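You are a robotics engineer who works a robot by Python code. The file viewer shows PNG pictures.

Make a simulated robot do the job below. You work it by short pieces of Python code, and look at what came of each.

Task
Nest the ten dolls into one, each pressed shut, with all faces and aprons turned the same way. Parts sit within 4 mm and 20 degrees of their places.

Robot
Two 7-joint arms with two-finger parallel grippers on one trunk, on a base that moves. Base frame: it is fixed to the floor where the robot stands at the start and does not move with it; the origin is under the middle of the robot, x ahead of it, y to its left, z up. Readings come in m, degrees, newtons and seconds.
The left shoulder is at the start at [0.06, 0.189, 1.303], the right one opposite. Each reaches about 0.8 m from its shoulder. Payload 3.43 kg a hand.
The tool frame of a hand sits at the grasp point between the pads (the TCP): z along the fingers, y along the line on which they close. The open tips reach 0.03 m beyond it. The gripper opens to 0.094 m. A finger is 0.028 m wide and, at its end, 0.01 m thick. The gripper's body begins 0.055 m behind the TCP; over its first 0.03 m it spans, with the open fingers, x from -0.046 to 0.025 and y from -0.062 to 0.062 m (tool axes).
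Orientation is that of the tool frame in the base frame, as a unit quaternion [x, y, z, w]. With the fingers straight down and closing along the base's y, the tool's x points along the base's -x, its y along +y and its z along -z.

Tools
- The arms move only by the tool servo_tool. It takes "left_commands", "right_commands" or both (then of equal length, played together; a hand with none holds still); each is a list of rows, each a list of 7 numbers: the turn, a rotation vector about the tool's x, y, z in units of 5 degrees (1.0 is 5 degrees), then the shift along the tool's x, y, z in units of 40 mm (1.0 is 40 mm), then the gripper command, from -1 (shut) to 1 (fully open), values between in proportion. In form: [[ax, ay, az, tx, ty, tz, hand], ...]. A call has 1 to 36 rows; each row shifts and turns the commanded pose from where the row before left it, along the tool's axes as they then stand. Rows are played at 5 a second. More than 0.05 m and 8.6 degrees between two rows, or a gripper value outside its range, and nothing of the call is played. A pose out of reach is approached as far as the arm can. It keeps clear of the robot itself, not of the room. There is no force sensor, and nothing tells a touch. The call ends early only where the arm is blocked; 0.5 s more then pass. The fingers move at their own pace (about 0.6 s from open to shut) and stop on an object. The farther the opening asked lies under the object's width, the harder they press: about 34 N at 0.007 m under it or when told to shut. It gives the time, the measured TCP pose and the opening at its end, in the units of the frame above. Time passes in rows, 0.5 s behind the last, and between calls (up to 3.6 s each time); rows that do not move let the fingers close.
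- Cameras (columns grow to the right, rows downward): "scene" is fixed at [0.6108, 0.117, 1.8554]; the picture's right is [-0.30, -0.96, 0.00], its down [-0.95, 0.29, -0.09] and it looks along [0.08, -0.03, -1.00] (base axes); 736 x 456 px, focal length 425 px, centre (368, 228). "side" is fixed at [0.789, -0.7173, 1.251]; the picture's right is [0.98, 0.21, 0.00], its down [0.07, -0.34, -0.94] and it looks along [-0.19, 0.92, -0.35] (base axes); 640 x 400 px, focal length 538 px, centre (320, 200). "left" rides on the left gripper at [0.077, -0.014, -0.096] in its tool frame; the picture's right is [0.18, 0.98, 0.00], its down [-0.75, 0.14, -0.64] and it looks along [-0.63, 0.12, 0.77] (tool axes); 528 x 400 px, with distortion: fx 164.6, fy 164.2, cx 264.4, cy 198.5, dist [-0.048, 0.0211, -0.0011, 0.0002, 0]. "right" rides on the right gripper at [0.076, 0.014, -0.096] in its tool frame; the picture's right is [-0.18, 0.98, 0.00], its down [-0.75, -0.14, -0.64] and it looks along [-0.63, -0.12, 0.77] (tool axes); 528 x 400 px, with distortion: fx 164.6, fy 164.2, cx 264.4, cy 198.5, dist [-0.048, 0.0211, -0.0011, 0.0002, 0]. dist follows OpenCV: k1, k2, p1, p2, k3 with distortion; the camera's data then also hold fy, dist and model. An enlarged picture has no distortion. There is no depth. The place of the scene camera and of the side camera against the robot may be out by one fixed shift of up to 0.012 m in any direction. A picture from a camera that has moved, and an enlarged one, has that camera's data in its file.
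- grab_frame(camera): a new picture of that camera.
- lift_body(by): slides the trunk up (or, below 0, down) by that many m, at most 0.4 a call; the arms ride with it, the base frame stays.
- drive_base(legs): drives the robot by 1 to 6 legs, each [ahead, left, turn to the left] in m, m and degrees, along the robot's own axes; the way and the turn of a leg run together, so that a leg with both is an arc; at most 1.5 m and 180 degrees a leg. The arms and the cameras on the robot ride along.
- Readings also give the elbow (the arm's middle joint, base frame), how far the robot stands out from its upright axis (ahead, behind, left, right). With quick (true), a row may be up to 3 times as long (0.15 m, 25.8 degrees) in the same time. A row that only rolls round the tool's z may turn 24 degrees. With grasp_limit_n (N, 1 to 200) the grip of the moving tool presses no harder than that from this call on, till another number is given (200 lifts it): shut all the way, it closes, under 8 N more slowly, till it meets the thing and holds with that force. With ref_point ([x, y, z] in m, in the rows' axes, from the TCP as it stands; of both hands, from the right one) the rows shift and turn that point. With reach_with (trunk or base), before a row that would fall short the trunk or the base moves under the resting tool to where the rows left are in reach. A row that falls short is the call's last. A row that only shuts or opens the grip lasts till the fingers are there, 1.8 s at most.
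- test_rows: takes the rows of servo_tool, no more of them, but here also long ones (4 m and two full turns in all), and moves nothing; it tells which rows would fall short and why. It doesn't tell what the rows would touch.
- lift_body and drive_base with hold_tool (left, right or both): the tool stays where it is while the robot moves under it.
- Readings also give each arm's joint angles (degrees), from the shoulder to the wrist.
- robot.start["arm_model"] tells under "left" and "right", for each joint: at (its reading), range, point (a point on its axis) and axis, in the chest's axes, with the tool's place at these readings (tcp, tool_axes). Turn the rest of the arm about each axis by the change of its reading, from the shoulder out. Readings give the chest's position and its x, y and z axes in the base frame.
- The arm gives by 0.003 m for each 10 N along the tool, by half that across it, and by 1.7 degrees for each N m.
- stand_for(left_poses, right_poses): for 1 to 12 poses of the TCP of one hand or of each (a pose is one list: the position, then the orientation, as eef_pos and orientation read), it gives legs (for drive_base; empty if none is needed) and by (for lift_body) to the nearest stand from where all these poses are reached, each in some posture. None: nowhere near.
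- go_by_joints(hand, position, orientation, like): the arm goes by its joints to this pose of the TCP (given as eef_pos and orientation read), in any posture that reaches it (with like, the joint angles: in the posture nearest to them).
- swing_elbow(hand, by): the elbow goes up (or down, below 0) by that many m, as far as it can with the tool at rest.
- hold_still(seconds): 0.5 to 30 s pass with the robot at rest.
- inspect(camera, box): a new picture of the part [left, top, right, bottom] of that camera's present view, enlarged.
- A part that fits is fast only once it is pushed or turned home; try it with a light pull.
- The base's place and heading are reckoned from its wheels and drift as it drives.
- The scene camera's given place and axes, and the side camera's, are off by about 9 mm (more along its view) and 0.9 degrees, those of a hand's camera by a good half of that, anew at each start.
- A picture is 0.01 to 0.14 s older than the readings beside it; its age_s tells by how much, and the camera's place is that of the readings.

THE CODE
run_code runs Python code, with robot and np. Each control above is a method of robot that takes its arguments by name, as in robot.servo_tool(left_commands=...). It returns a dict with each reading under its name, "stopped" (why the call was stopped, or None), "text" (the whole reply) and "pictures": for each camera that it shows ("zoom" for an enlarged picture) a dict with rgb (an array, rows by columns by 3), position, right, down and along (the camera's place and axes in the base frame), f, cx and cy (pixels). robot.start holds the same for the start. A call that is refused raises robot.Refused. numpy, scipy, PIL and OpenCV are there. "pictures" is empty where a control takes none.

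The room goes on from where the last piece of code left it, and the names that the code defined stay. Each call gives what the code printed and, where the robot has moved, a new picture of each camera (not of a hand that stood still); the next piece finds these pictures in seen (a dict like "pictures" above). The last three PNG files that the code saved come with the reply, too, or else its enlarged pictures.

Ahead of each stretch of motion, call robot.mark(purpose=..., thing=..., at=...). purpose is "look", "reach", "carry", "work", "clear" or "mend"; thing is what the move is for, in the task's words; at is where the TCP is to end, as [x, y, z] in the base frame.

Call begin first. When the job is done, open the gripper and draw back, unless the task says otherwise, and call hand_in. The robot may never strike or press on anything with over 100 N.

Request:
begin()

```text
The code runs in /workdir/runs/start0.
time: 0.0
left_eef_pos: [0.4254, 0.2351, 1.1316]
left_orientation: [0.0, 1.0, 0.0, 0.0]
left_opening: 0.0938
left_joint angles: [7.3, 22.8, 18.2, 106.4, 0.0, 32.6, -7.3]
left_elbow: [0.2508, 0.2098, 1.5451]
right_eef_pos: [0.3243, -0.1308, 1.1034]
right_orientation: [0.0, 1.0, 0.001, 0.0]
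right_opening: 0.094
right_joint angles: [-12.3, 17.2, 18.9, 129.6, 0.0, 14.2, 12.3]
right_elbow: [0.225, -0.1517, 1.5614]
trunk travel left (down, up): [-0.875, 0.115]
robot x, y, heading: [-0.0018, 0.0018, 0.1]
stands out: [0.472, 0.23, 0.298, 0.266]
chest position: [0.0024, -0.0002, 1.3022]
chest axes: [[1.0, 0.0, -0.0014], [0.0, 1.0, -0.0003], [0.0014, 0.0003, 1.0]]
at 0 s; pictures: scene, right, left, side
```

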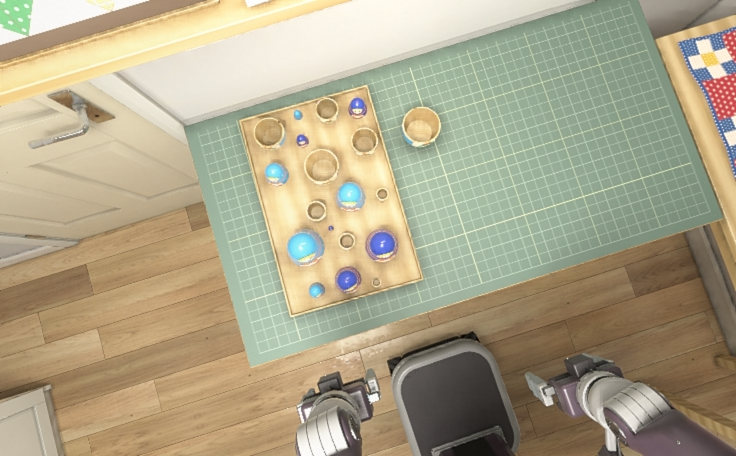

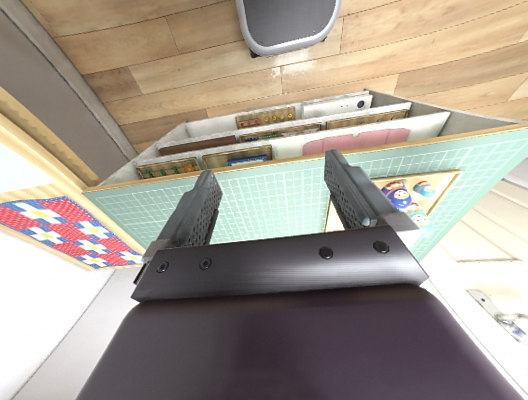

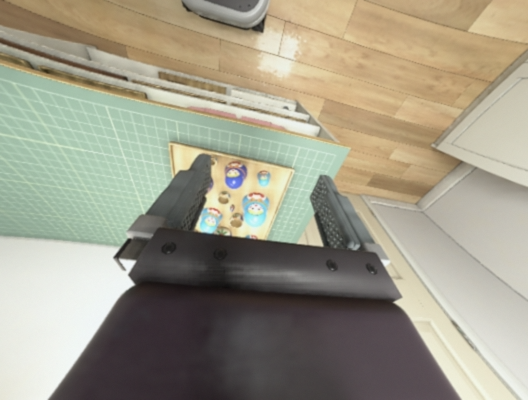

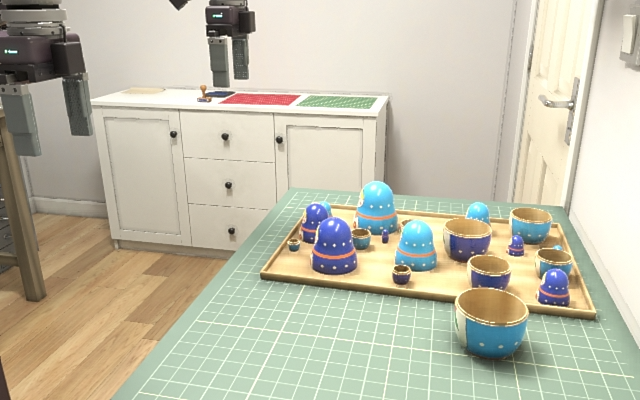

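```python
from PIL import Image
import cv2
print(robot.start.keys())
print(robot.start['arm_model'])
for k,v in robot.start['pictures'].items():
    print(k,{a:b for a,b in v.items() if a!='rgb'})
r=robot.inspect(camera='scene',box=[225,75,455,325])
z=r['pictures']['zoom'];print(z['rgb'].shape,{a:b for a,b in z.items() if a!='rgb'})
r2=robot.inspect(camera='side',box=[250,165,610,375])
z=r2['pictures']['zoom'];print(z['rgb'].shape,{a:b for a,b in z.items() if a!='rgb'})
print(r2['text'])
```

```text
dict_keys(['stopped', 'text', 'time', 'left_eef_pos', 'left_orientation', 'left_opening', 'left_joint angles', 'left_elbow', 'right_eef_pos', 'right_orientation', 'right_opening', 'right_joint angles', 'right_elbow', 'trunk travel left (down, up)', 'robot x, y, heading', 'stands out', 'chest position', 'chest axes', 'pictures', 'arm_model'])
{'left': {'at': [7.33, 22.76, 18.23, 106.37, 0.0, 32.6, -7.34], 'range': [[-129.0, 129.0], [-18.0, 155.0], [-26.0, 95.0], [2.0, 147.0], [-164.0, 164.0], [-115.0, 55.0], [-172.0, 172.0]], 'point': [[0.0583, 0.1884, -0.0995], [0.0581, 0.1884, 0.0005], [0.1188, 0.1962, 0.147], [0.248, 0.2128, 0.2443], [0.3233, 0.2225, 0.1902], [0.4219, 0.2352, 0.0355], [0.422, 0.2353, -0.0345]], 'axis': [[-0.0014, -0.0003, 1.0], [-0.1277, 0.9918, 0.0001], [-0.1277, 0.9918, 0.0001], [-0.1277, 0.9918, 0.0001], [-0.536, -0.0691, 0.8414], [-0.1277, 0.9918, 0.0001], [-0.002, -0.0004, 1.0]], 'slides': [False, False, False, False, False, False, False], 'tcp': [0.4223, 0.2353, -0.1695], 'tool_axes': [[-1.0, 0.0, -0.002], [0.0, 1.0, 0.0004], [0.002, 0.0004, -1.0]]}, 'right': {'at': [-12.28, 17.22, 18.94, 129.57, -0.04, 14.24, 12.31], 'range': [[-129.0, 129.0], [-18.0, 155.0], [-26.0, 95.0], [2.0, 147.0], [-164.0, 164.0], [-115.0, 55.0], [-172.0, 172.0]], 'point': [[0.0583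, -0.1892, -0.0996], [0.0581, -0.1892, 0.0004], [0.1038, -0.1793, 0.1521], [0.2226, -0.1535, 0.26], [0.2764, -0.1418, 0.1848], [0.3209, -0.1321, 0.0066], [0.3211, -0.132, -0.0634]], 'axis': [[0.0014, 0.0003, -1.0], [-0.2126, 0.9771, 0.0], [-0.2126, 0.9771, 0.0], [-0.2126, 0.9771, 0.0], [0.2423, 0.0527, -0.9688], [-0.2132, 0.977, -0.0002], [0.002, 0.0003, -1.0]], 'slides': [False, False, False, False, False, False, False], 'tcp': [0.3213, -0.132, -0.1984], 'tool_axes': [[-1.0, -0.0001, -0.002], [-0.0001, 1.0, 0.0003], [0.002, 0.0003, -1.0]]}}
scene {'position': array([0.6108, 0.117 , 1.8554]), 'right': array([-0.2959, -0.9552,  0.    ]), 'down': array([-0.9517,  0.2948, -0.0859]), 'along': array([ 0.082 , -0.0254, -0.9963]), 'f': 425.4, 'cx': 368.0, 'cy': 228.0, 'age_s': 0.04}
right {'position': array([ 0.2469, -0.1165,  1.1994]), 'right': array([1.834e-01, 9.830e-01, 3.000e-04]), 'down': array([ 0.7541, -0.1409,  0.6415]), 'along': array([ 0.6307, -0.1175, -0.7671]), 'f': 164.6, 'cx': 264.4, 'cy': 198.5, 'fy': 164.2, 'dist': array([-0.048 ,  0.0211, -0.0011,  0.0002,  0.    ]), 'model': 'radial', 'age_s': 0.042}
left {'position': array([0.347 , 0.2203, 1.2289]), 'right': array([-1.856e-01,  9.826e-01, -8.000e-04]), 'down': array([0.7539, 0.1429, 0.6413]), 'along': array([ 0.6302,  0.1184, -0.7673]), 'f': 164.6, 'cx': 264.4, 'cy': 198.5, 'fy': 164.2, 'dist': array([-0.048 ,  0.0211, -0.0011,  0.0002,  0.    ]), 'model': 'radial', 'age_s': 0.044}
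side {'position': array([ 0.789 , -0.7173,  1.251 ]), 'right': array([0.9785, 0.2061, 0.    ]), 'down': array([ 0.0719, -0.3411, -0.9373]), 'along': array([-0.1932,  0.9171, -0.3486]), 'f': 538.1, 'cx': 320.0, 'cy': 200.0, 'age_s': 0.08}
(456, 736, 3) {'position': array([0.6108, 0.117 , 1.8554]), 'right': array([-0.2959, -0.9552,  0.    ]), 'down': array([-0.9517,  0.2948, -0.0859]), 'along': array([ 0.082 , -0.0254, -0.9963]), 'f': 775.8, 'cx': 419.1, 'cy': 279.1, 'age_s': 0.04}
(400, 640, 3) {'position': array([ 0.789 , -0.7173,  1.251 ]), 'right': array([0.9785, 0.2061, 0.    ]), 'down': array([ 0.0719, -0.3411, -0.9373]), 'along': array([-0.1932,  0.9171, -0.3486]), 'f': 956.5, 'cx': 124.4, 'cy': 75.6, 'age_s': 0.08}
1.78 times; it has an f, cx and cy of its own
at 0 s; pictures: 002_zoom.png, 003_zoom.png
```

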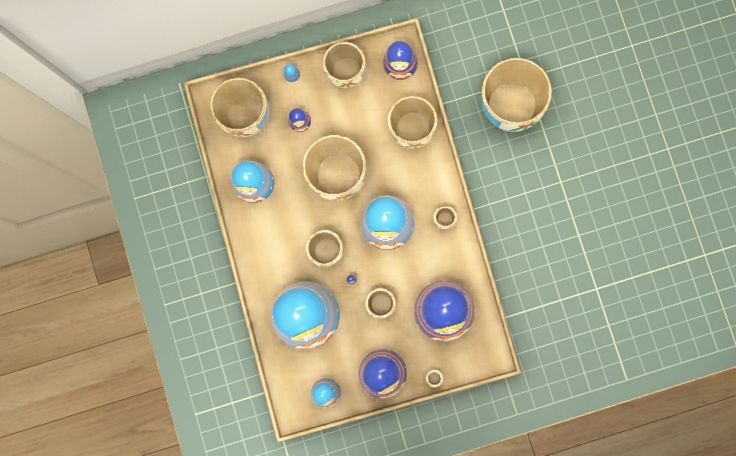

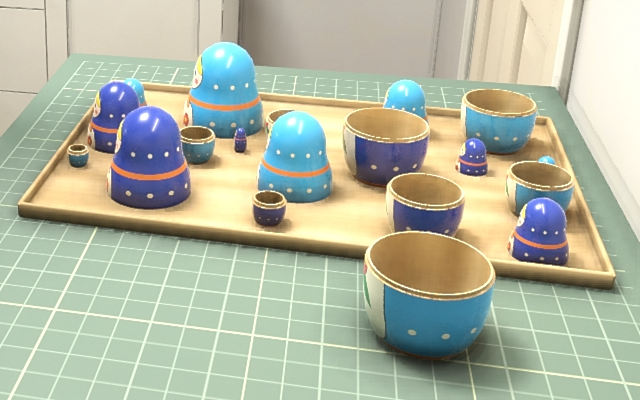

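```python
import os, pickle
print(os.getcwd(), os.listdir('.'))
def zoom(cam,box):
    r=robot.inspect(camera=cam,box=[float(b) for b in box]); return r['pictures']['zoom']
def mosaic(cam,box,S=6):
    """stitch 6x tiles; returns a pinhole picture dict"""
    W,H={'scene':(736,456),'side':(640,400),'left':(528,400),'right':(528,400)}[cam]
    tw,th=W/S,H/S
    base=robot.start['pictures'][cam]
    l,t,r_,b=box
    out=np.zeros((int((b-t)*S),int((r_-l)*S),3),np.uint8)
    F=base['f']*S; CX=(base['cx']-l)*S; CY=(base['cy']-t)*S
    y=t
    while y<b:
        x=l
        while x<r_:
            x0=min(x,W-tw);y0=min(y,H-th)
            z=zoom(cam,[x0,y0,x0+tw,y0+th])
            s=F/z['f']
            M=np.array([[s,0,CX-s*z['cx']+0.5*s-0.5],[0,s,CY-s*z['cy']+0.5*s-0.5]])
            w=cv2.warpAffine(z['rgb'],M,(out.shape[1],out.shape[0]),flags=cv2.INTER_CUBIC,borderMode=cv2.BORDER_REPLICATE)
            m=cv2.warpAffine(np.ones(z['rgb'].shape[:2],np.uint8),M,(out.shape[1],out.shape[0]),flags=cv2.INTER_NEAREST)>0
            out[m]=w[m]
            x+=tw-2
        y+=th-2
    d={k:z[k] for k in ['position','right','down','along']}
    d.update(rgb=out,f=F,cx=CX,cy=CY)
    return d
z=zoom('scene',[235,85,235+736/6,85+76]);print({a:b for a,b in z.items() if a!='rgb'})
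M_scene0=mosaic('scene',[230,80,450,322])
M_side0=mosaic('side',[255,172,605,365])
Image.fromarray(M_scene0['rgb']).save('m_scene0.png');Image.fromarray(M_side0['rgb']).save('m_side0.png')
print(M_scene0['rgb'].shape,M_side0['rgb'].shape)
```

```text
/workdir/runs/start0 ['now.json', '.link', '.new', '.mark', '.shown', 'printed.txt', 'pics']
{'position': array([0.6108, 0.117 , 1.8554]), 'right': array([-0.2959, -0.9552,  0.    ]), 'down': array([-0.9517,  0.2948, -0.0859]), 'along': array([ 0.082 , -0.0254, -0.9963]), 'f': 2551.4, 'cx': 797.8, 'cy': 857.8, 'age_s': 0.04}
(1452, 1320, 3) (1158, 2100, 3)
at 0 s; pictures: m_scene0.png
```

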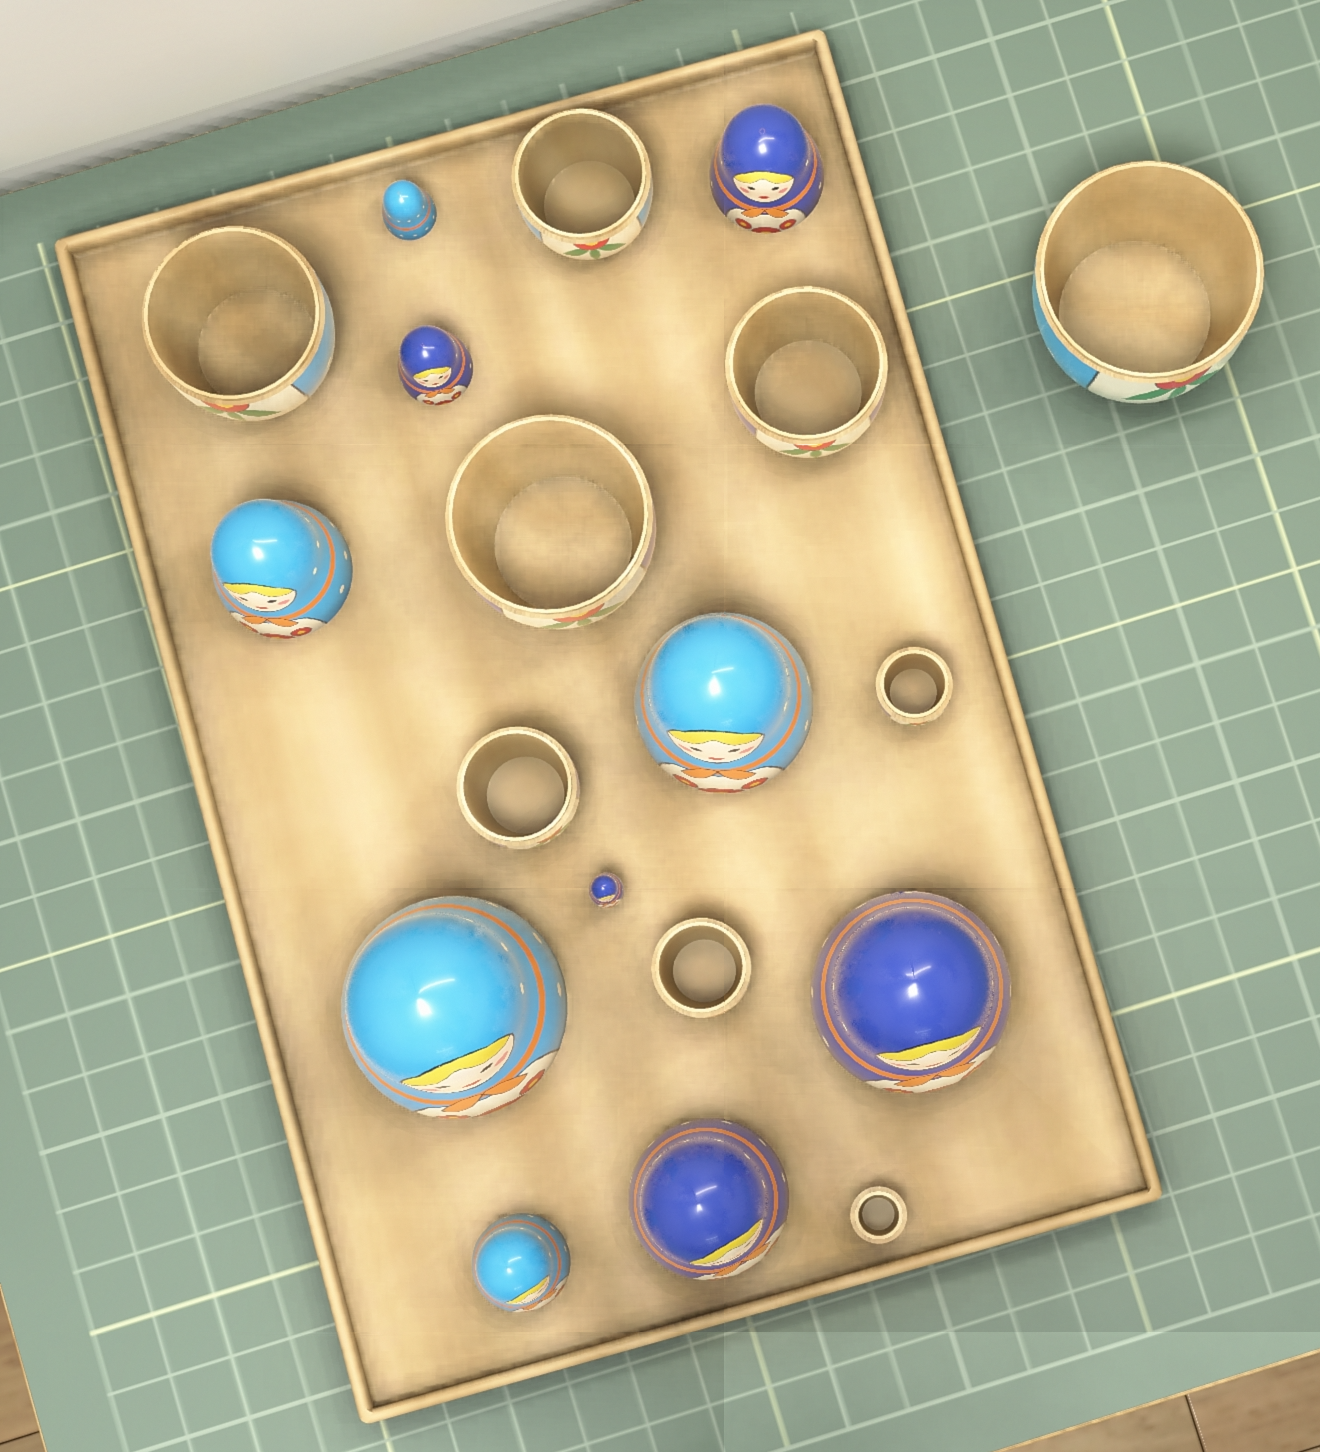

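View /workdir/runs/start0/m_side0.png

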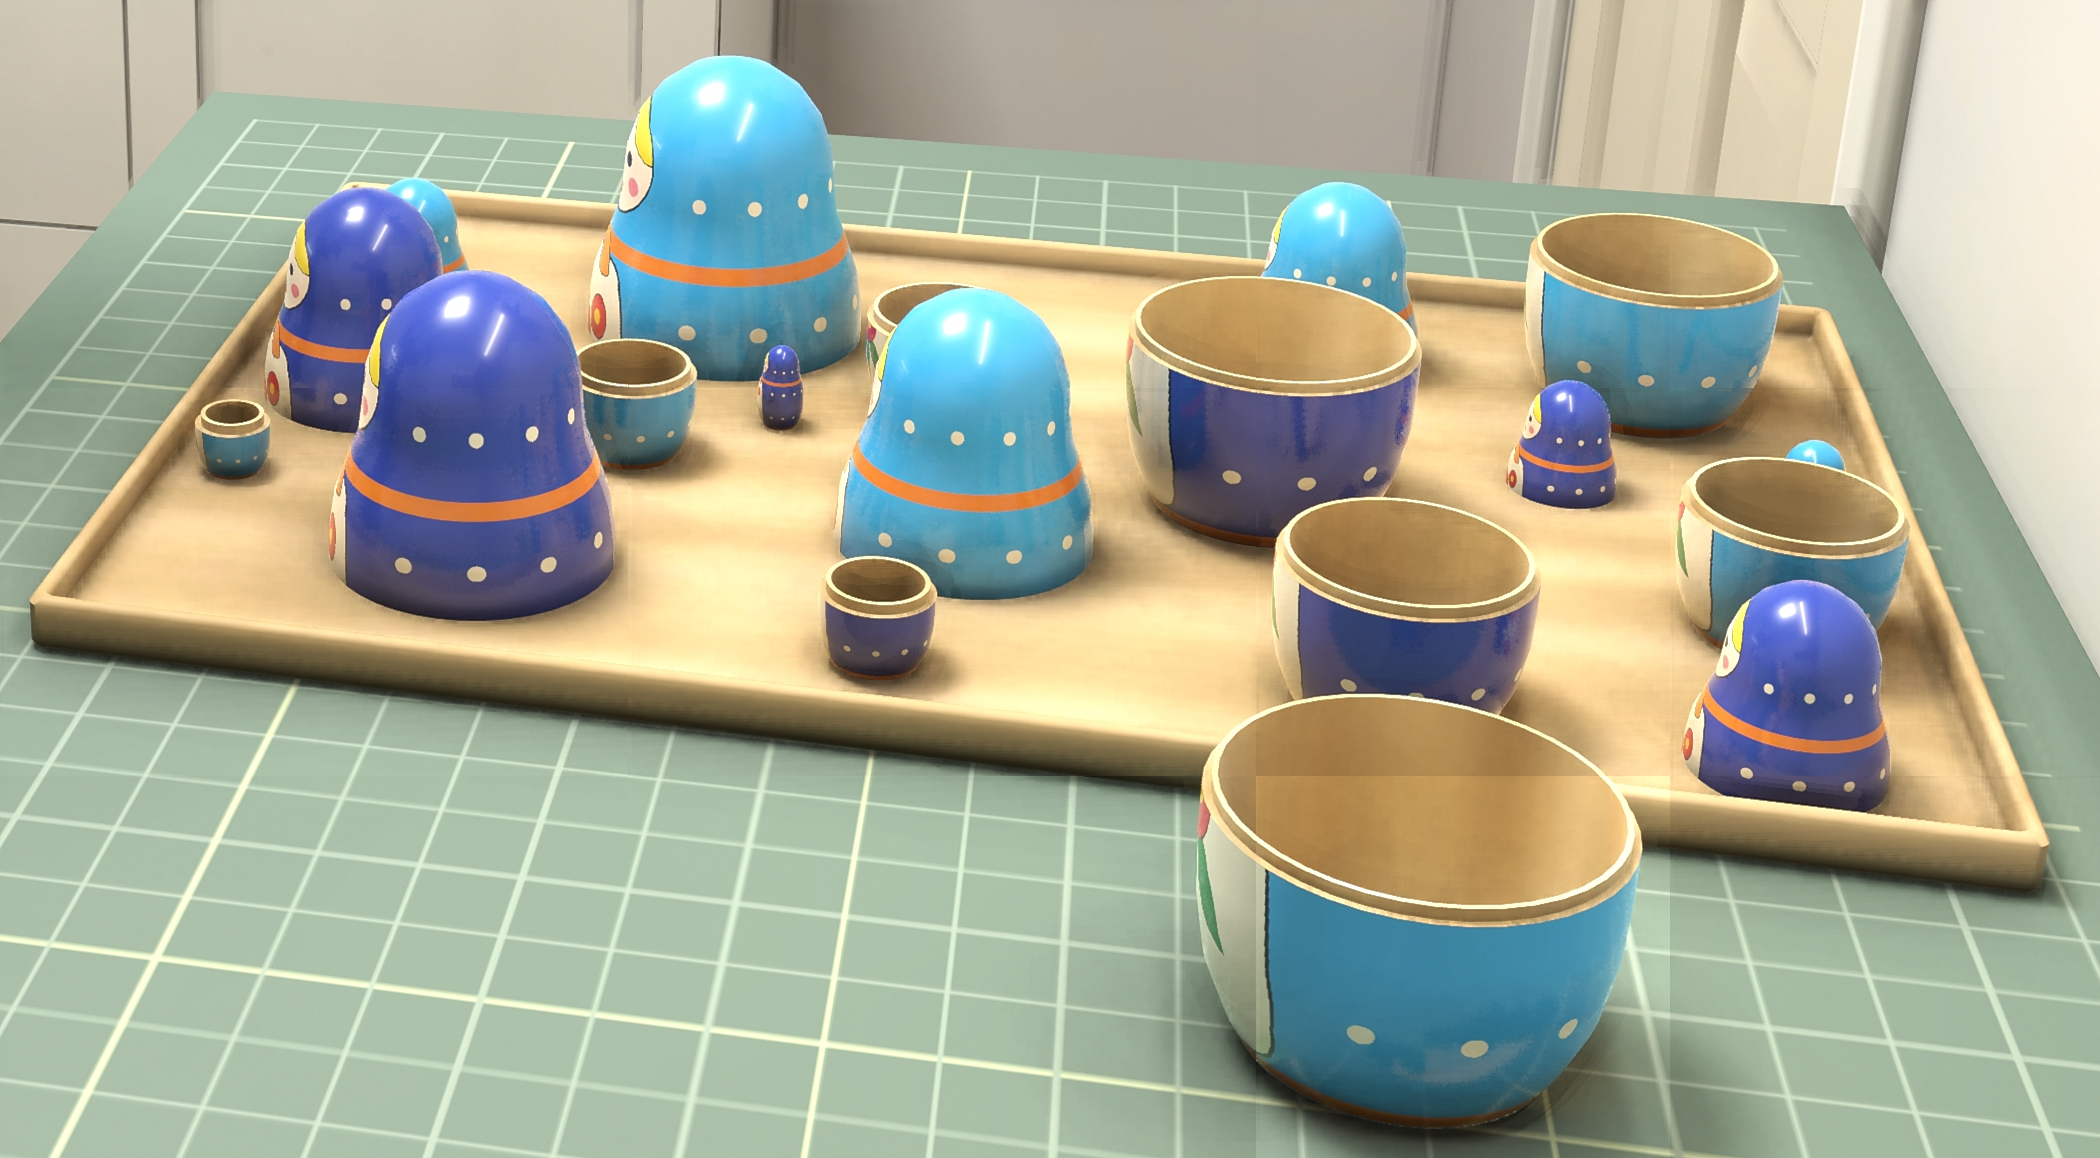

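```python
for cam,box in [('left',[150,125,310,245]),('left',[200,150,288,216]),('right',[330,150,490,270])]:
    z=zoom(cam,box);print(z['rgb'].shape,{a:b for a,b in z.items() if a!='rgb'})
print(open('now.json').read()[:1500]); print(os.listdir('pics')[:10])
```

```text
(399, 528, 3) {'position': array([0.347 , 0.2203, 1.2289]), 'right': array([-1.856e-01,  9.826e-01, -8.000e-04]), 'down': array([0.7539, 0.1429, 0.6413]), 'along': array([ 0.6302,  0.1184, -0.7673]), 'f': 532.7, 'cx': 378.7, 'cy': 244.0, 'age_s': 0.044}
(399, 528, 3) {'position': array([0.347 , 0.2203, 1.2289]), 'right': array([-1.856e-01,  9.826e-01, -8.000e-04]), 'down': array([0.7539, 0.1429, 0.6413]), 'along': array([ 0.6302,  0.1184, -0.7673]), 'f': 979.9, 'cx': 387.0, 'cy': 292.7, 'age_s': 0.044}
(399, 528, 3) {'position': array([ 0.2469, -0.1165,  1.1994]), 'right': array([1.834e-01, 9.830e-01, 3.000e-04]), 'down': array([ 0.7541, -0.1409,  0.6415]), 'along': array([ 0.6307, -0.1175, -0.7671]), 'f': 531.5, 'cx': -211.9, 'cy': 160.5, 'age_s': 0.042}
{"scene": "pics/001_scene", "right": "pics/001_right", "left": "pics/001_left", "side": "pics/001_side"}
['011_zoom.png', '001_scene.png', '021_zoom.png', '001_right.png', '007_zoom.json', '024_zoom.json', '012_zoom.json', '004_zoom.png', '013_zoom.json', '022_zoom.json']
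at 0 s; pictures: 025_zoom.png, 026_zoom.png, 027_zoom.png
```

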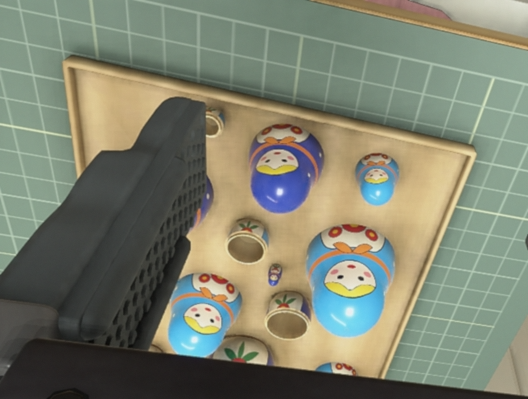

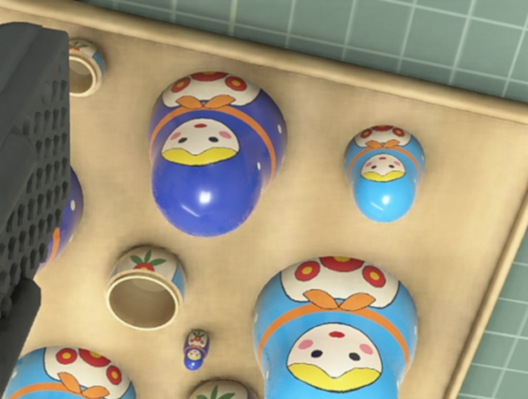

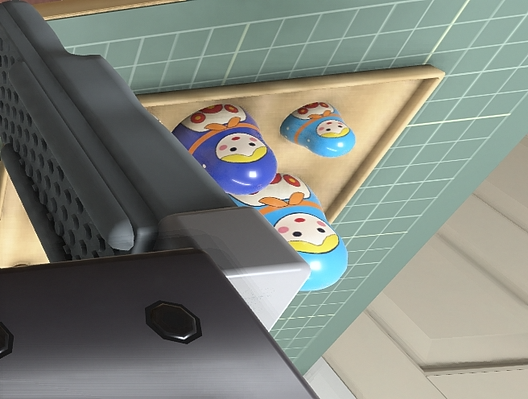

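```python
from scipy.spatial.transform import Rotation as Rot
from scipy.optimize import least_squares
np.set_printoptions(precision=4,suppress=True,linewidth=160)
def Rof(p):
    R=np.stack([p['right'],p['down'],p['along']],1).astype(float)
    U,_,Vt=np.linalg.svd(R);return U@Vt
def ray(p,u,v):
    d=Rof(p)@np.array([(u-p['cx'])/p['f'],(v-p['cy'])/p['f'],1]);return np.array(p['position']),d/np.linalg.norm(d)
def onz(p,u,v,z):
    o,d=ray(p,u,v);return o+d*(z-o[2])/d[2]
def tri(rs):
    A=np.zeros((3,3));b=np.zeros(3)
    for o,d in rs:
        P=np.eye(3)-np.outer(d,d);A+=P;b+=P@o
    x=np.linalg.solve(A,b);return x,[np.linalg.norm(np.cross(x-o,d)) for o,d in rs]
for a,b in [((1155,1193),(38,600)),((820,36),(2040,842)),((62,246),(1822,312)),((368,1415),(352,186)),((1149,268),(1422,800)),((879,1214),(232,411))]:
    print(tri([ray(M_scene0,*a),ray(M_side0,*b)]))
S=robot.start['pictures']['scene']
for uv in [(252,366),(722,218),(186,126),(640,5)]: print(onz(S,*uv,0.9))
for z in [0.1,0.2,0.3]: print(onz(S,390,362,z),onz(S,475,333,z))
print(onz(S,300,352,0),onz(S,560,290,0))
Image.fromarray(mosaic('scene',[170,0,736,380],S=3)['rgb']).save('a.png')
```

```text
(array([0.5417, 0.0045, 0.848 ]), [np.float64(0.0005456158103132381), np.float64(0.0005456158103132335)])
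(array([ 1.0287, -0.0091,  0.8458]), [np.float64(6.947560999716788e-05), np.float64(6.947560999741913e-05)])
(array([1.0388, 0.3108, 0.846 ]), [np.float64(0.00292669679423497), np.float64(0.0029266967942349112)])
(array([0.5529, 0.324 , 0.8472]), [np.float64(0.002955002724970905), np.float64(0.0029550027249709574)])
(array([ 0.8814, -0.0975,  0.8916]), [np.float64(0.002033789280849313), np.float64(0.0020337892808494195)])
(array([0.5667, 0.1104, 0.8573]), [np.float64(0.0009455213750570984), np.float64(0.0009455213750569455)])
[0.4746 0.4255 0.9   ]
[ 0.4745 -0.6779  0.9   ]
[1.0385 0.4231 0.9   ]
[ 1.0042 -0.6771  0.9   ]
[0.211 0.148 0.1  ] [ 0.2187 -0.2158  0.1   ]
[0.2338 0.1462 0.2   ] [ 0.241  -0.1968  0.2   ]
[0.2566 0.1444 0.3   ] [ 0.2633 -0.1779  0.3   ]
[0.3418 0.5043 0.    ] [ 0.2609 -0.6436  0.    ]
at 0 s; pictures: a.png
```

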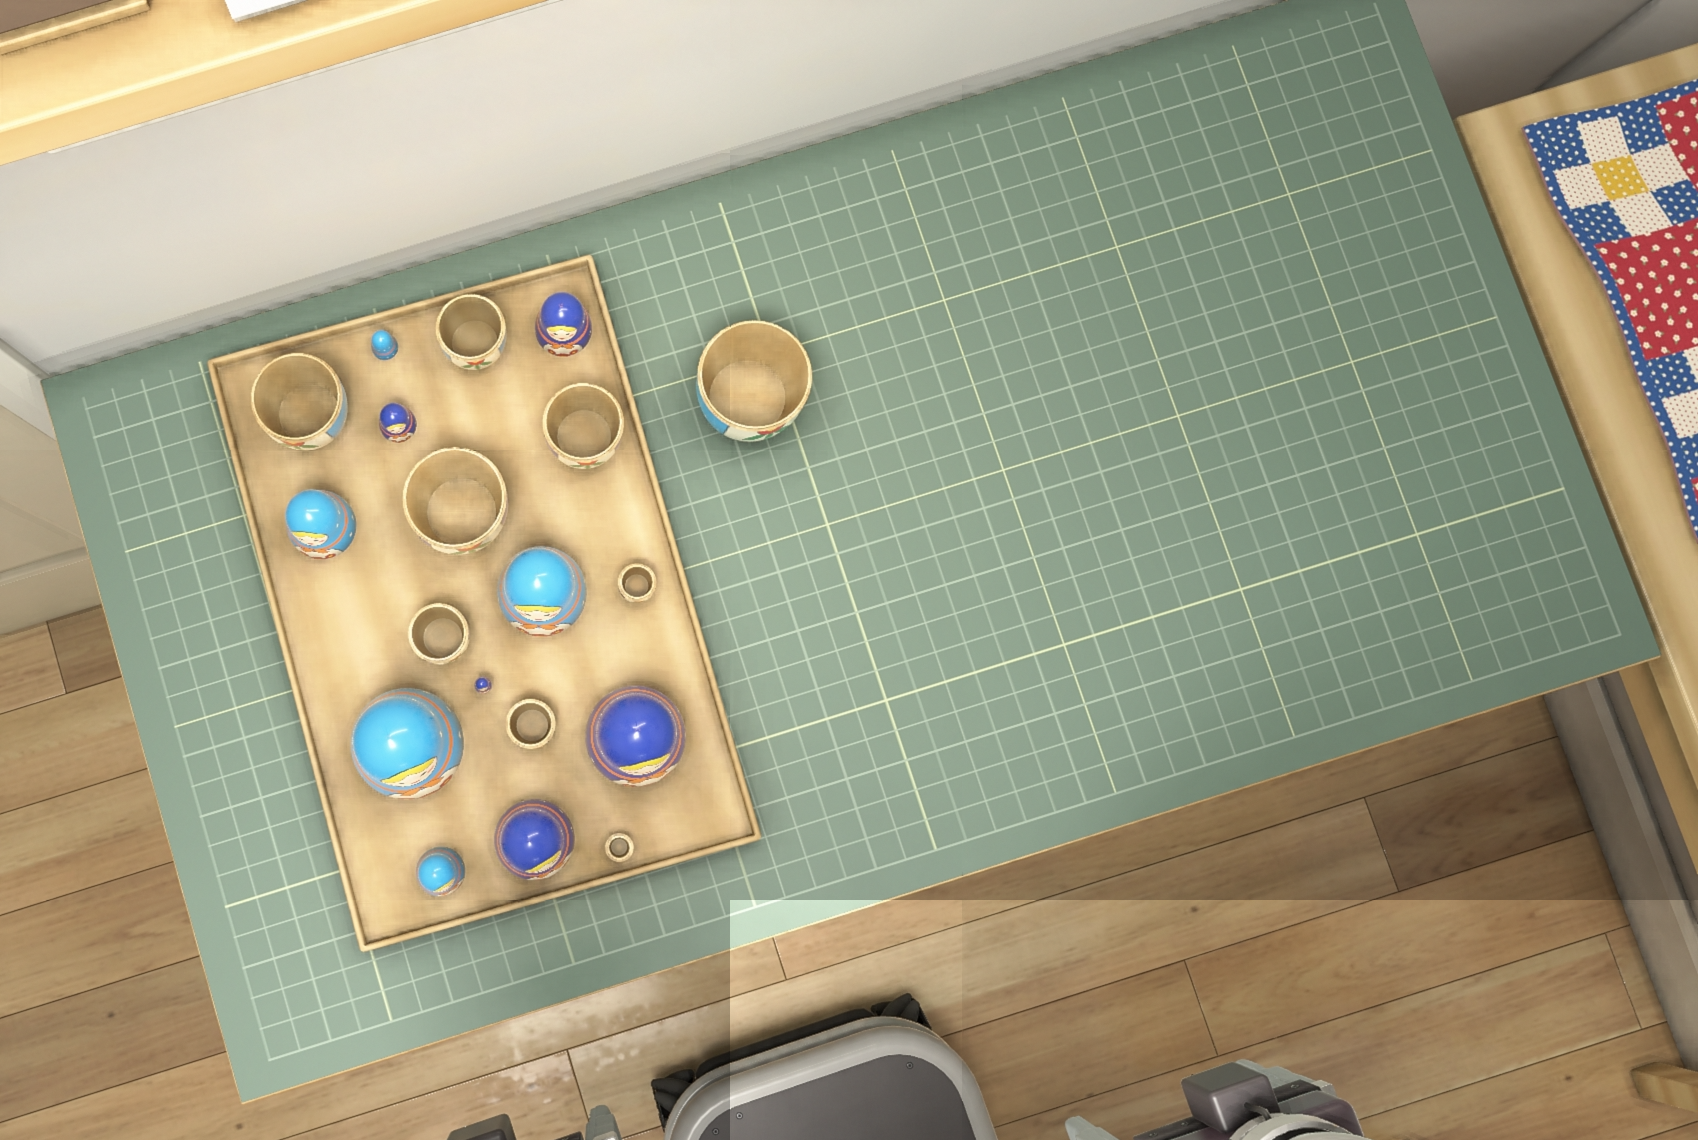

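```python
z1=zoom('scene',[370,310,560,456])
z2=zoom('right',[130,0,470,200])
z3=zoom('left',[100,0,400,190])
for z in (z1,z2,z3): print({a:b for a,b in z.items() if a in('f','cx','cy')})
q=[0,1,0,0]
pts=[(0.567,0.11),(0.99,0.19),(0.98,0.04),(0.97,0.27),(0.88,-0.10),(0.59,0.25)]
for h in ('left','right'):
    print(robot.stand_for(**{h+'_poses':[[x,y,0.88]+q for x,y in pts]})['text'])
```

```text
{'f': 1328.5, 'cx': 65.0, 'cy': -256.1}
{'f': 249.6, 'cx': 209.3, 'cy': 352.0}
{'f': 282.0, 'cx': 289.6, 'cy': 380.8}
legs: None
by: None
legs: None
by: None
at 0 s; pictures: scene, side, 037_zoom.png, 038_zoom.png, 039_zoom.png
```

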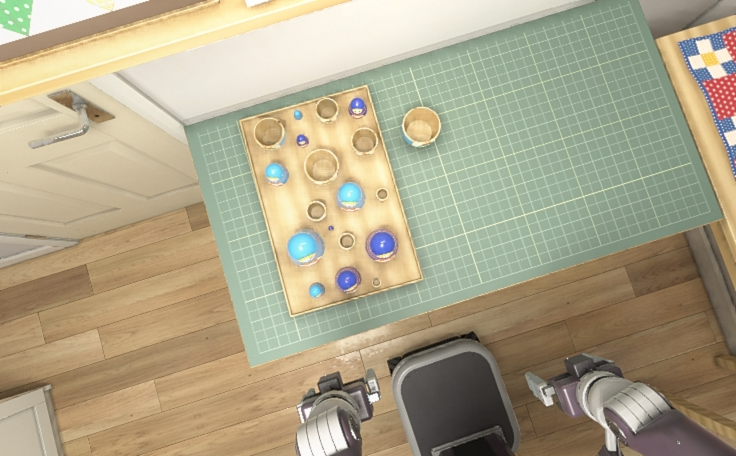

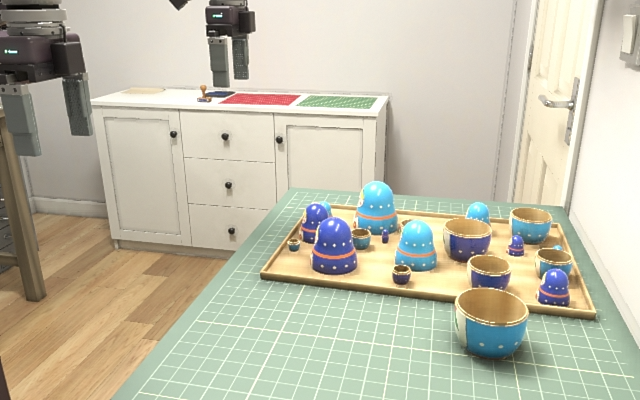

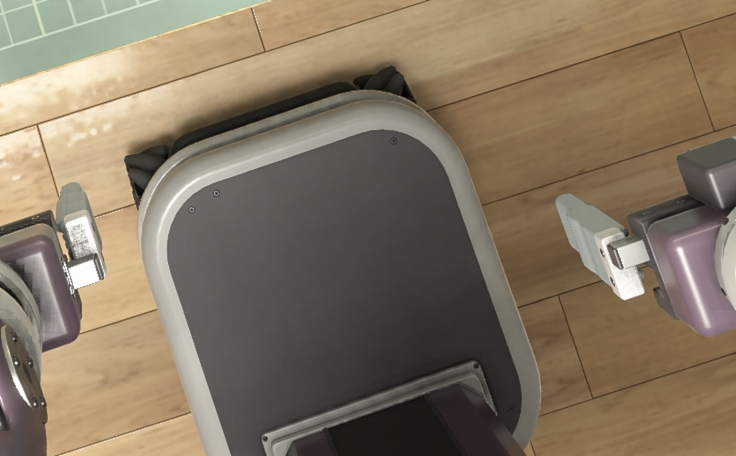

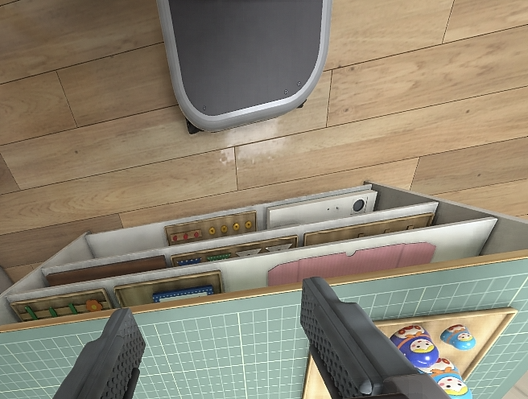

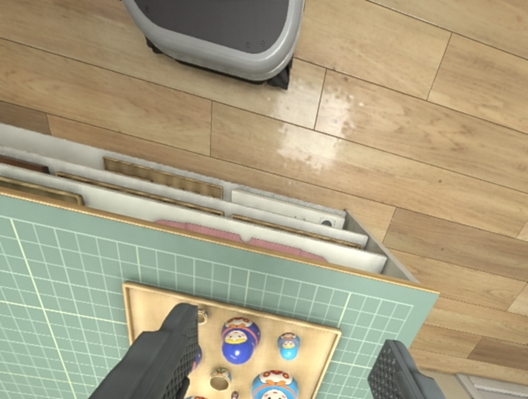

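```python
print('cab foot', onz(z2,410,190,0),onz(z2,372,185,0),onz(z2,85,233,0),onz(z3,345,209,0),onz(z3,45,134,0))
print('wheel L',tri([ray(z1,126,157),ray(z2,301,108),ray(z3,288,88)]))
print('wheel R',tri([ray(z1,394,66),ray(z2,190,133),ray(z3,155,54)]))
print('screw R',tri([ray(z1,394,141),ray(z2,205,107)]))
print('screw L',tri([ray(z1,192,209),ray(z2,299,83)]))
print('table corner',tri([ray(S,252,366),ray(z3,437,293)]))
for z in (0.2,0.25,0.3):
    print(z,[onz(z1,*uv,z)[:2] for uv in [(140,235),(200,440),(470,185),(540,380),(270,115),(262,437),(478,360),(295,430),(470,395)]])
for p in pts:
    r=robot.stand_for(left_poses=[[p[0],p[1],0.88]+q]);print(p,r['legs'],r['by'])
```

```text
cab foot [0.5396 0.6584 0.    ] [0.4933 0.5028 0.    ] [ 0.4479 -0.7199  0.    ] [0.4897 0.4584 0.    ] [ 0.4686 -0.5747 -0.    ]
wheel L (array([0.2225, 0.1763, 0.1097]), [np.float64(0.021090608431624074), np.float64(0.007967914254682533), np.float64(0.01733787413124528)])
wheel R (array([ 0.2173, -0.1935,  0.0512]), [np.float64(0.026916227774817454), np.float64(0.01913205837650079), np.float64(0.013666791948631083)])
screw R (array([ 0.1899, -0.1274,  0.3415]), [np.float64(0.01803840113479109), np.float64(0.018038401134791104)])
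screw L (array([0.1886, 0.1038, 0.343 ]), [np.float64(0.012064378667365093), np.float64(0.012064378667365008)])
table corner (array([0.4652, 0.4452, 0.8514]), [np.float64(0.00439723140133698), np.float64(0.004397231401336968)])
0.2 [array([0.1495, 0.1647]), array([-0.0993,  0.1679]), array([ 0.0872, -0.2363]), array([-0.1543, -0.2433]), array([ 0.2385, -0.0298]), array([-0.118 ,  0.0959]), array([-0.1103, -0.1796]), array([-0.122 ,  0.0557]), array([-0.1458, -0.1574])]
0.25 [array([0.1634, 0.1633]), array([-0.0779,  0.1663]), array([ 0.103 , -0.2256]), array([-0.1311, -0.2324]), array([ 0.2497, -0.0253]), array([-0.096 ,  0.0966]), array([-0.0885, -0.1706]), array([-0.0999,  0.0576]), array([-0.123 , -0.1491])]
0.3 [array([0.1774, 0.1618]), array([-0.0564,  0.1648]), array([ 0.1188, -0.215 ]), array([-0.108 , -0.2215]), array([ 0.261 , -0.0209]), array([-0.074 ,  0.0972]), array([-0.0667, -0.1617]), array([-0.0778,  0.0594]), array([-0.1001, -0.1408])]
(0.567, 0.11) [[0.075, 0.0, 0.0]] -0.1
(0.99, 0.19) None None
(0.98, 0.04) None None
(0.97, 0.27) [[0.6, 0.75, 0.0], [0.0, 0.0, -90.0]] -0.1
(0.88, -0.1) [[0.225, 0.0, 0.0], [0.0, 0.0, -90.0]] -0.2
(0.59, 0.25) [[0.075, 0.0, 0.0]] -0.1
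at 0 s; pictures: scene, side
```

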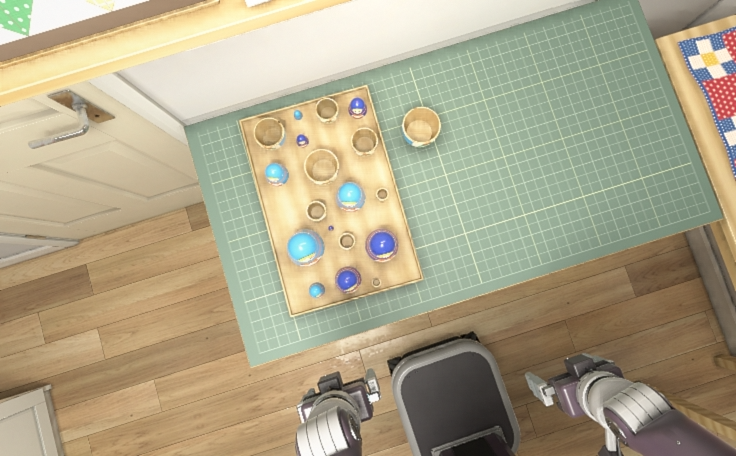

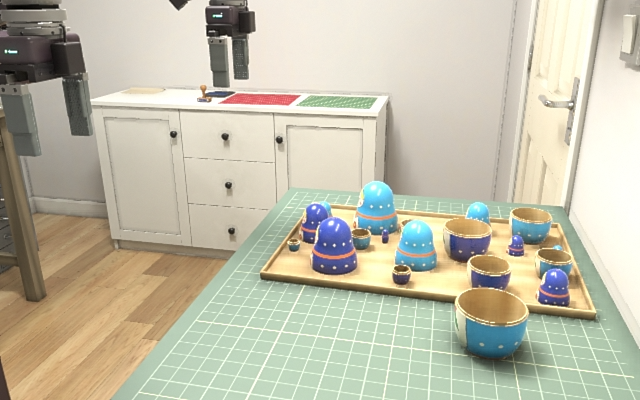

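```python
from scipy.ndimage import map_coordinates, gaussian_filter
def tiles(cam,box,S=6):
    W,H={'scene':(736,456),'side':(640,400),'left':(528,400),'right':(528,400)}[cam]
    tw,th=W/S,H/S; l,t,r_,b=box
    nx=max(1,int(np.ceil((r_-l)/(tw*0.93))));ny=max(1,int(np.ceil((b-t)/(th*0.93))))
    xs=np.linspace(l,r_-tw,nx) if nx>1 else [(l+r_-tw)/2]
    ys=np.linspace(t,b-th,ny) if ny>1 else [(t+b-th)/2]
    return [zoom(cam,[min(max(x,0),W-tw),min(max(y,0),H-th),min(max(x,0),W-tw)+tw,min(max(y,0),H-th)+th]) for y in ys for x in xs]
def stitch(zs):
    F=np.median([z['f'] for z in zs])
    x0=min((-z['cx'])/z['f'] for z in zs);x1=max((z['rgb'].shape[1]-z['cx'])/z['f'] for z in zs)
    y0=min((-z['cy'])/z['f'] for z in zs);y1=max((z['rgb'].shape[0]-z['cy'])/z['f'] for z in zs)
    CX,CY=-x0*F,-y0*F; out=np.zeros((int((y1-y0)*F),int((x1-x0)*F),3),np.float32);wt=np.zeros(out.shape[:2],np.float32)
    for z in zs:
        s=F/z['f'];M=np.array([[s,0,CX-s*z['cx']+0.5*s-0.5],[0,s,CY-s*z['cy']+0.5*s-0.5]])
        h,w=z['rgb'].shape[:2]
        m0=np.minimum(np.minimum(np.arange(h),np.arange(h)[::-1])[:,None],np.minimum(np.arange(w),np.arange(w)[::-1])[None,:]).astype(np.float32)
        m0=np.clip(m0+0.01,0,15)
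        a=cv2.warpAffine(z['rgb'],M,(out.shape[1],out.shape[0]),flags=cv2.INTER_CUBIC,borderMode=cv2.BORDER_REPLICATE)
        m=cv2.warpAffine(m0,M,(out.shape[1],out.shape[0]))
        out+=a*m[...,None];wt+=m
    d={k:zs[0][k] for k in ['position','right','down','along']}
    d.update(rgb=(out/np.maximum(wt,1e-6)[...,None]).clip(0,255).astype(np.uint8),f=F,cx=CX,cy=CY);return d
def shot(cam,box,S=6): 
    d=stitch(tiles(cam,box,S));d['cam']=cam;return d
V0={'scene':shot('scene',[170,0,736,380],4),'side':shot('side',[110,175,640,400],4),
    'left':shot('left',[0,60,360,250],4),'right':shot('right',[80,110,528,270],4)}
for k,v in V0.items(): print(k,v['rgb'].shape,v['f'])
Image.fromarray(V0['left']['rgb']).save('a.png');Image.fromarray(V0['right']['rgb']).save('b.png')
A=mosaic('scene',[170,0,736,380],S=3)
for uv in [(888,699),(827,524),(1065,643),(766+5,355),(1415,535),(1295,196),(226,907),(126,551),(268,1060)]: print(uv,onz(A,*uv,0.835))
```

```text
scene (1520, 2264, 3) 1701.4
side (900, 2120, 3) 2152.2
left (757, 1418, 3) 637.9
right (640, 1764, 3) 638.2
(888, 699) [ 0.6135 -0.1306  0.835 ]
(827, 524) [ 0.7633 -0.1281  0.835 ]
(1065, 643) [ 0.6143 -0.2809  0.835 ]
(771, 355) [ 0.9107 -0.128   0.835 ]
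(1415, 535) [ 0.6137 -0.5807  0.835 ]
(1295, 196) [ 0.911 -0.585  0.835]
(226, 907) [0.6119 0.4213 0.835 ]
(126, 551) [0.9102 0.421  0.835 ]
(268, 1060) [0.4882 0.4221 0.835 ]
at 0 s; pictures: a.png, b.png
```

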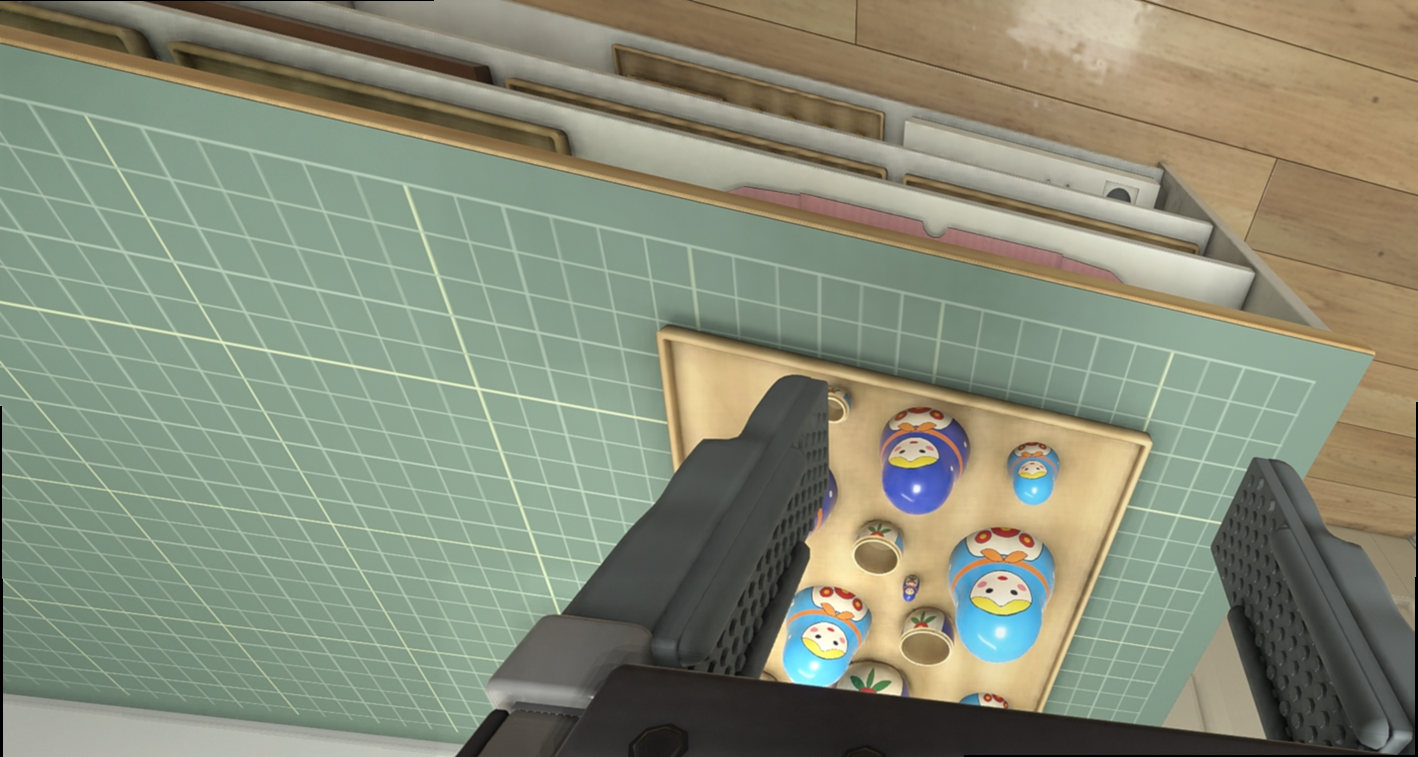

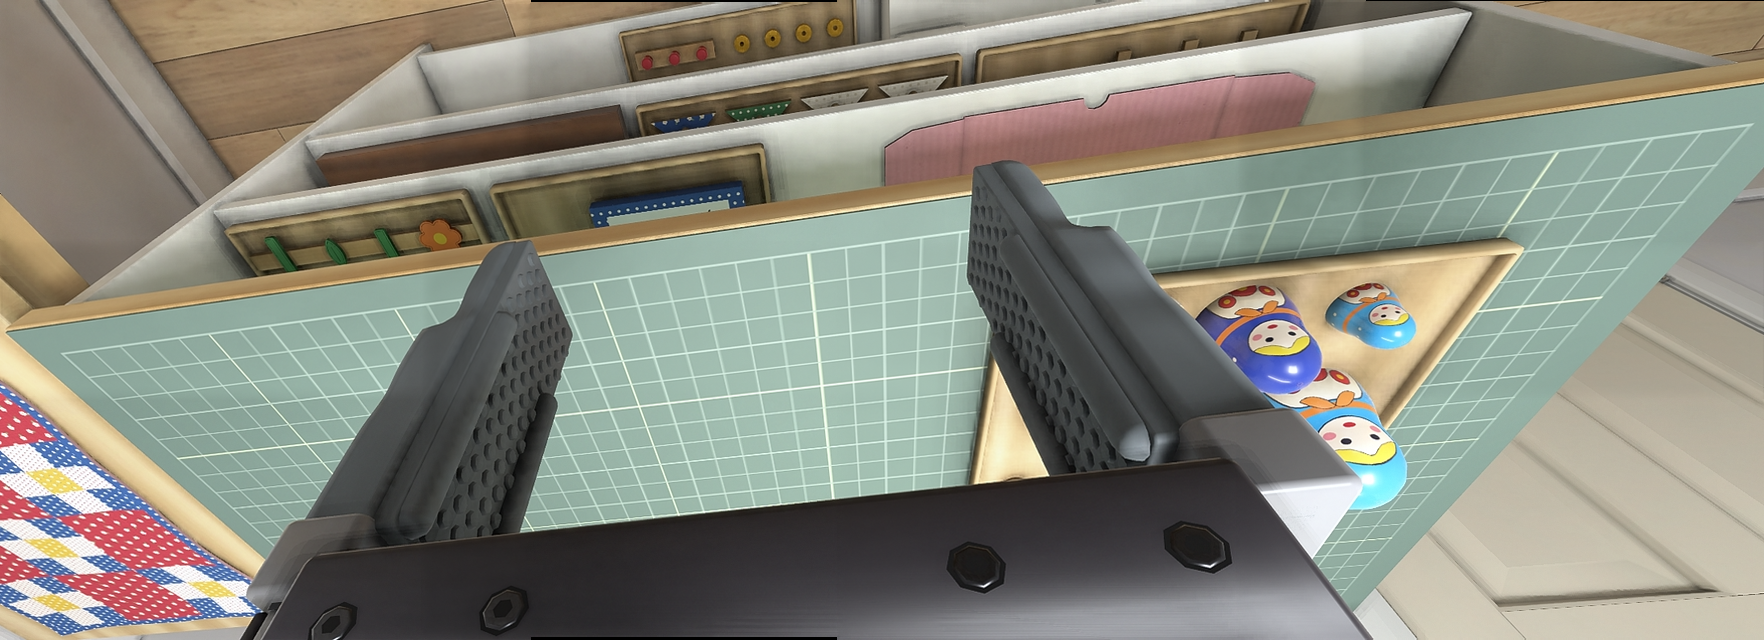

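```python
SP=0.025
def proj(v,P,pose=None):
    R,t=pose if pose is not None else v['pose']
    Q=(np.asarray(P,float)-t)@R
    return np.stack([v['f']*Q[...,0]/Q[...,2]+v['cx']-0.5,v['f']*Q[...,1]/Q[...,2]+v['cy']-0.5],-1)
def vray(v,u,w,pose=None):
    R,t=pose if pose is not None else v['pose']
    d=R@np.array([(u+0.5-v['cx'])/v['f'],(w+0.5-v['cy'])/v['f'],1]);return t,d/np.linalg.norm(d)
def von(v,u,w,z):
    o,d=vray(v,u,w);return o+d*(z-o[2])/d[2]
def pert(pose,x): return (Rot.from_rotvec(x[:3]).as_matrix()@pose[0],pose[1]+x[3:6])
G0=np.array([0.6135,-0.1306,0.835])
def gridobs(v,pose,rng=5,sp=(SP,SP),minc=5):
    im=v['rgb'].astype(np.float32)
    if 'g' not in v:
        v['g']=gaussian_filter(im.mean(2),1.0)
        b=cv2.GaussianBlur(im,(0,0),2)
        v['green']=((b[...,1]>b[...,0]+5)&(b[...,1]>b[...,2]+2)&(b[...,1]>70)).astype(np.float32)
    P=[];D=[]
    for i in range(-5,17):
        for j in range(-22,22):
            for fr in (0.35,0.65):
                P.append([i*sp[0],(j+fr)*sp[1],0]);D.append([0,1,0])
                P.append([(i+fr)*sp[0],j*sp[1],0]);D.append([1,0,0])
    P=np.array(P);D=np.array(D,float)
    ok=((P-pose[1])@pose[0])[:,2]>0.03;P=P[ok];D=D[ok]
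    u=proj(v,P,pose);t=proj(v,P+D*0.001,pose)-u;t/=np.linalg.norm(t,axis=1)[:,None];n=np.stack([-t[:,1],t[:,0]],1)
    side=np.abs(((proj(v,P+D[:,[1,0,2]]*0.001,pose)-u)*n).sum(1))*25   # px per cell across
    H,W=v['g'].shape
    ok=(u[:,0]>25)&(u[:,0]<W-25)&(u[:,1]>25)&(u[:,1]<H-25)&(side>13)
    out=[]
    for k in np.where(ok)[0]:
        w=max(2.5,side[k]*0.07);R_=min(max(rng,w),side[k]*0.4)
        s=np.arange(-R_-2*w,R_+2*w+0.01,0.5)
        pts=u[k]+s[:,None,None]*n[k]+np.array([-2,0,2])[None,:,None]*t[k]
        gm=map_coordinates(v['green'],[pts[...,1],pts[...,0]],order=0)
        if gm.mean()<0.97: continue
        pr=map_coordinates(v['g'],[pts[...,1],pts[...,0]],order=1).mean(1)
        from scipy.ndimage import gaussian_filter1d as gf
        rsp=-gf(pr,w*2*0.6,order=2,mode='nearest');m=np.abs(s)<=R_
        a=np.argmax(np.where(m,rsp,-1e9))
        if a<1 or a>len(s)-2 or rsp[a]<=rsp[a-1] or rsp[a]<=rsp[a+1]: continue
        if pr[a]-max(np.interp(s[a]-2*w,s,pr),np.interp(s[a]+2*w,s,pr))<minc: continue
        off=s[a]+0.5*0.5*(rsp[a-1]-rsp[a+1])/(rsp[a-1]-2*rsp[a]+rsp[a+1])
        out.append(np.r_[P[k],n[k],u[k]+off*n[k]])
    return np.array(out)
def gres(v,pose,o,sc=(1,1)): return ((proj(v,o[:,:3]*[sc[0],sc[1],1],pose)-o[:,5:7])*o[:,3:5]).sum(1)
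def fitgrid(v,rngs=(12,6,3),verbose=True):
    for rg in rngs:
        o=gridobs(v,v['pose'],rg)
        s=least_squares(lambda x:gres(v,pert(v['pose'],x),o),np.zeros(6),loss='cauchy',f_scale=max(0.5,rg/6),x_scale=0.001)
        v['pose']=pert(v['pose'],s.x)
    v['o']=o
    if verbose: print(v.get('cam'),len(o),'med res',np.median(np.abs(s.fun)).round(3),v['pose'][1])
def pnp(v,c):
    c=np.array(c,float);P=np.c_[c[:,:2]*SP,np.zeros(len(c))]
    s=least_squares(lambda x:np.r_[(proj(v,P,pert(v['pose'],x))-c[:,2:]).ravel(),x*100],np.zeros(6));v['pose']=pert(v['pose'],s.x);print(np.abs(s.fun).max())
for k,v in V0.items(): v['pose']=(Rof(v),np.array(v['position'])-G0)
pnp(V0['left'],[(-5,22,1313,381),(-5,18,1173,352),(-5,12,943,301),(-5,0,405,184),(-5,-6,88,117),(0,0,481,391),(0,-6,222,342)])
pnp(V0['right'],[(-5,22,1750,125),(-5,18,1557,152),(-5,0,811,254),(-5,-6,596,282),(-5,-18,210,334),(0,0,823,385)])
Ms=dict(M_side0);Ms['pose']=V0['side']['pose']
print([von(Ms,*uv,0)/SP for uv in [(253,120),(572,143),(969,172),(158,958),(822,1045),(186,211)]])
for k in ('scene','left','right'): fitgrid(V0[k])
```

```text
2.724630080768239
2.7200124298904442
[array([-4.6903, 21.93  ,  0.    ]), array([ 0.2747, 21.9166,  0.    ]), array([ 6.1898, 21.8846,  0.    ]), array([-0.0541,  0.1022,  0.    ]), array([5.8458, 0.0314, 0.    ]), array([-4.6759, 17.9699, -0.    ])]
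scene 2701 med res 0.312 [-0.0103  0.2331  1.0237]
left 1626 med res 0.188 [-0.2665  0.3261  0.4029]
right 1105 med res 0.172 [-0.3567 -0.0112  0.372 ]
at 0 s; pictures: none, as the robot has not moved
```

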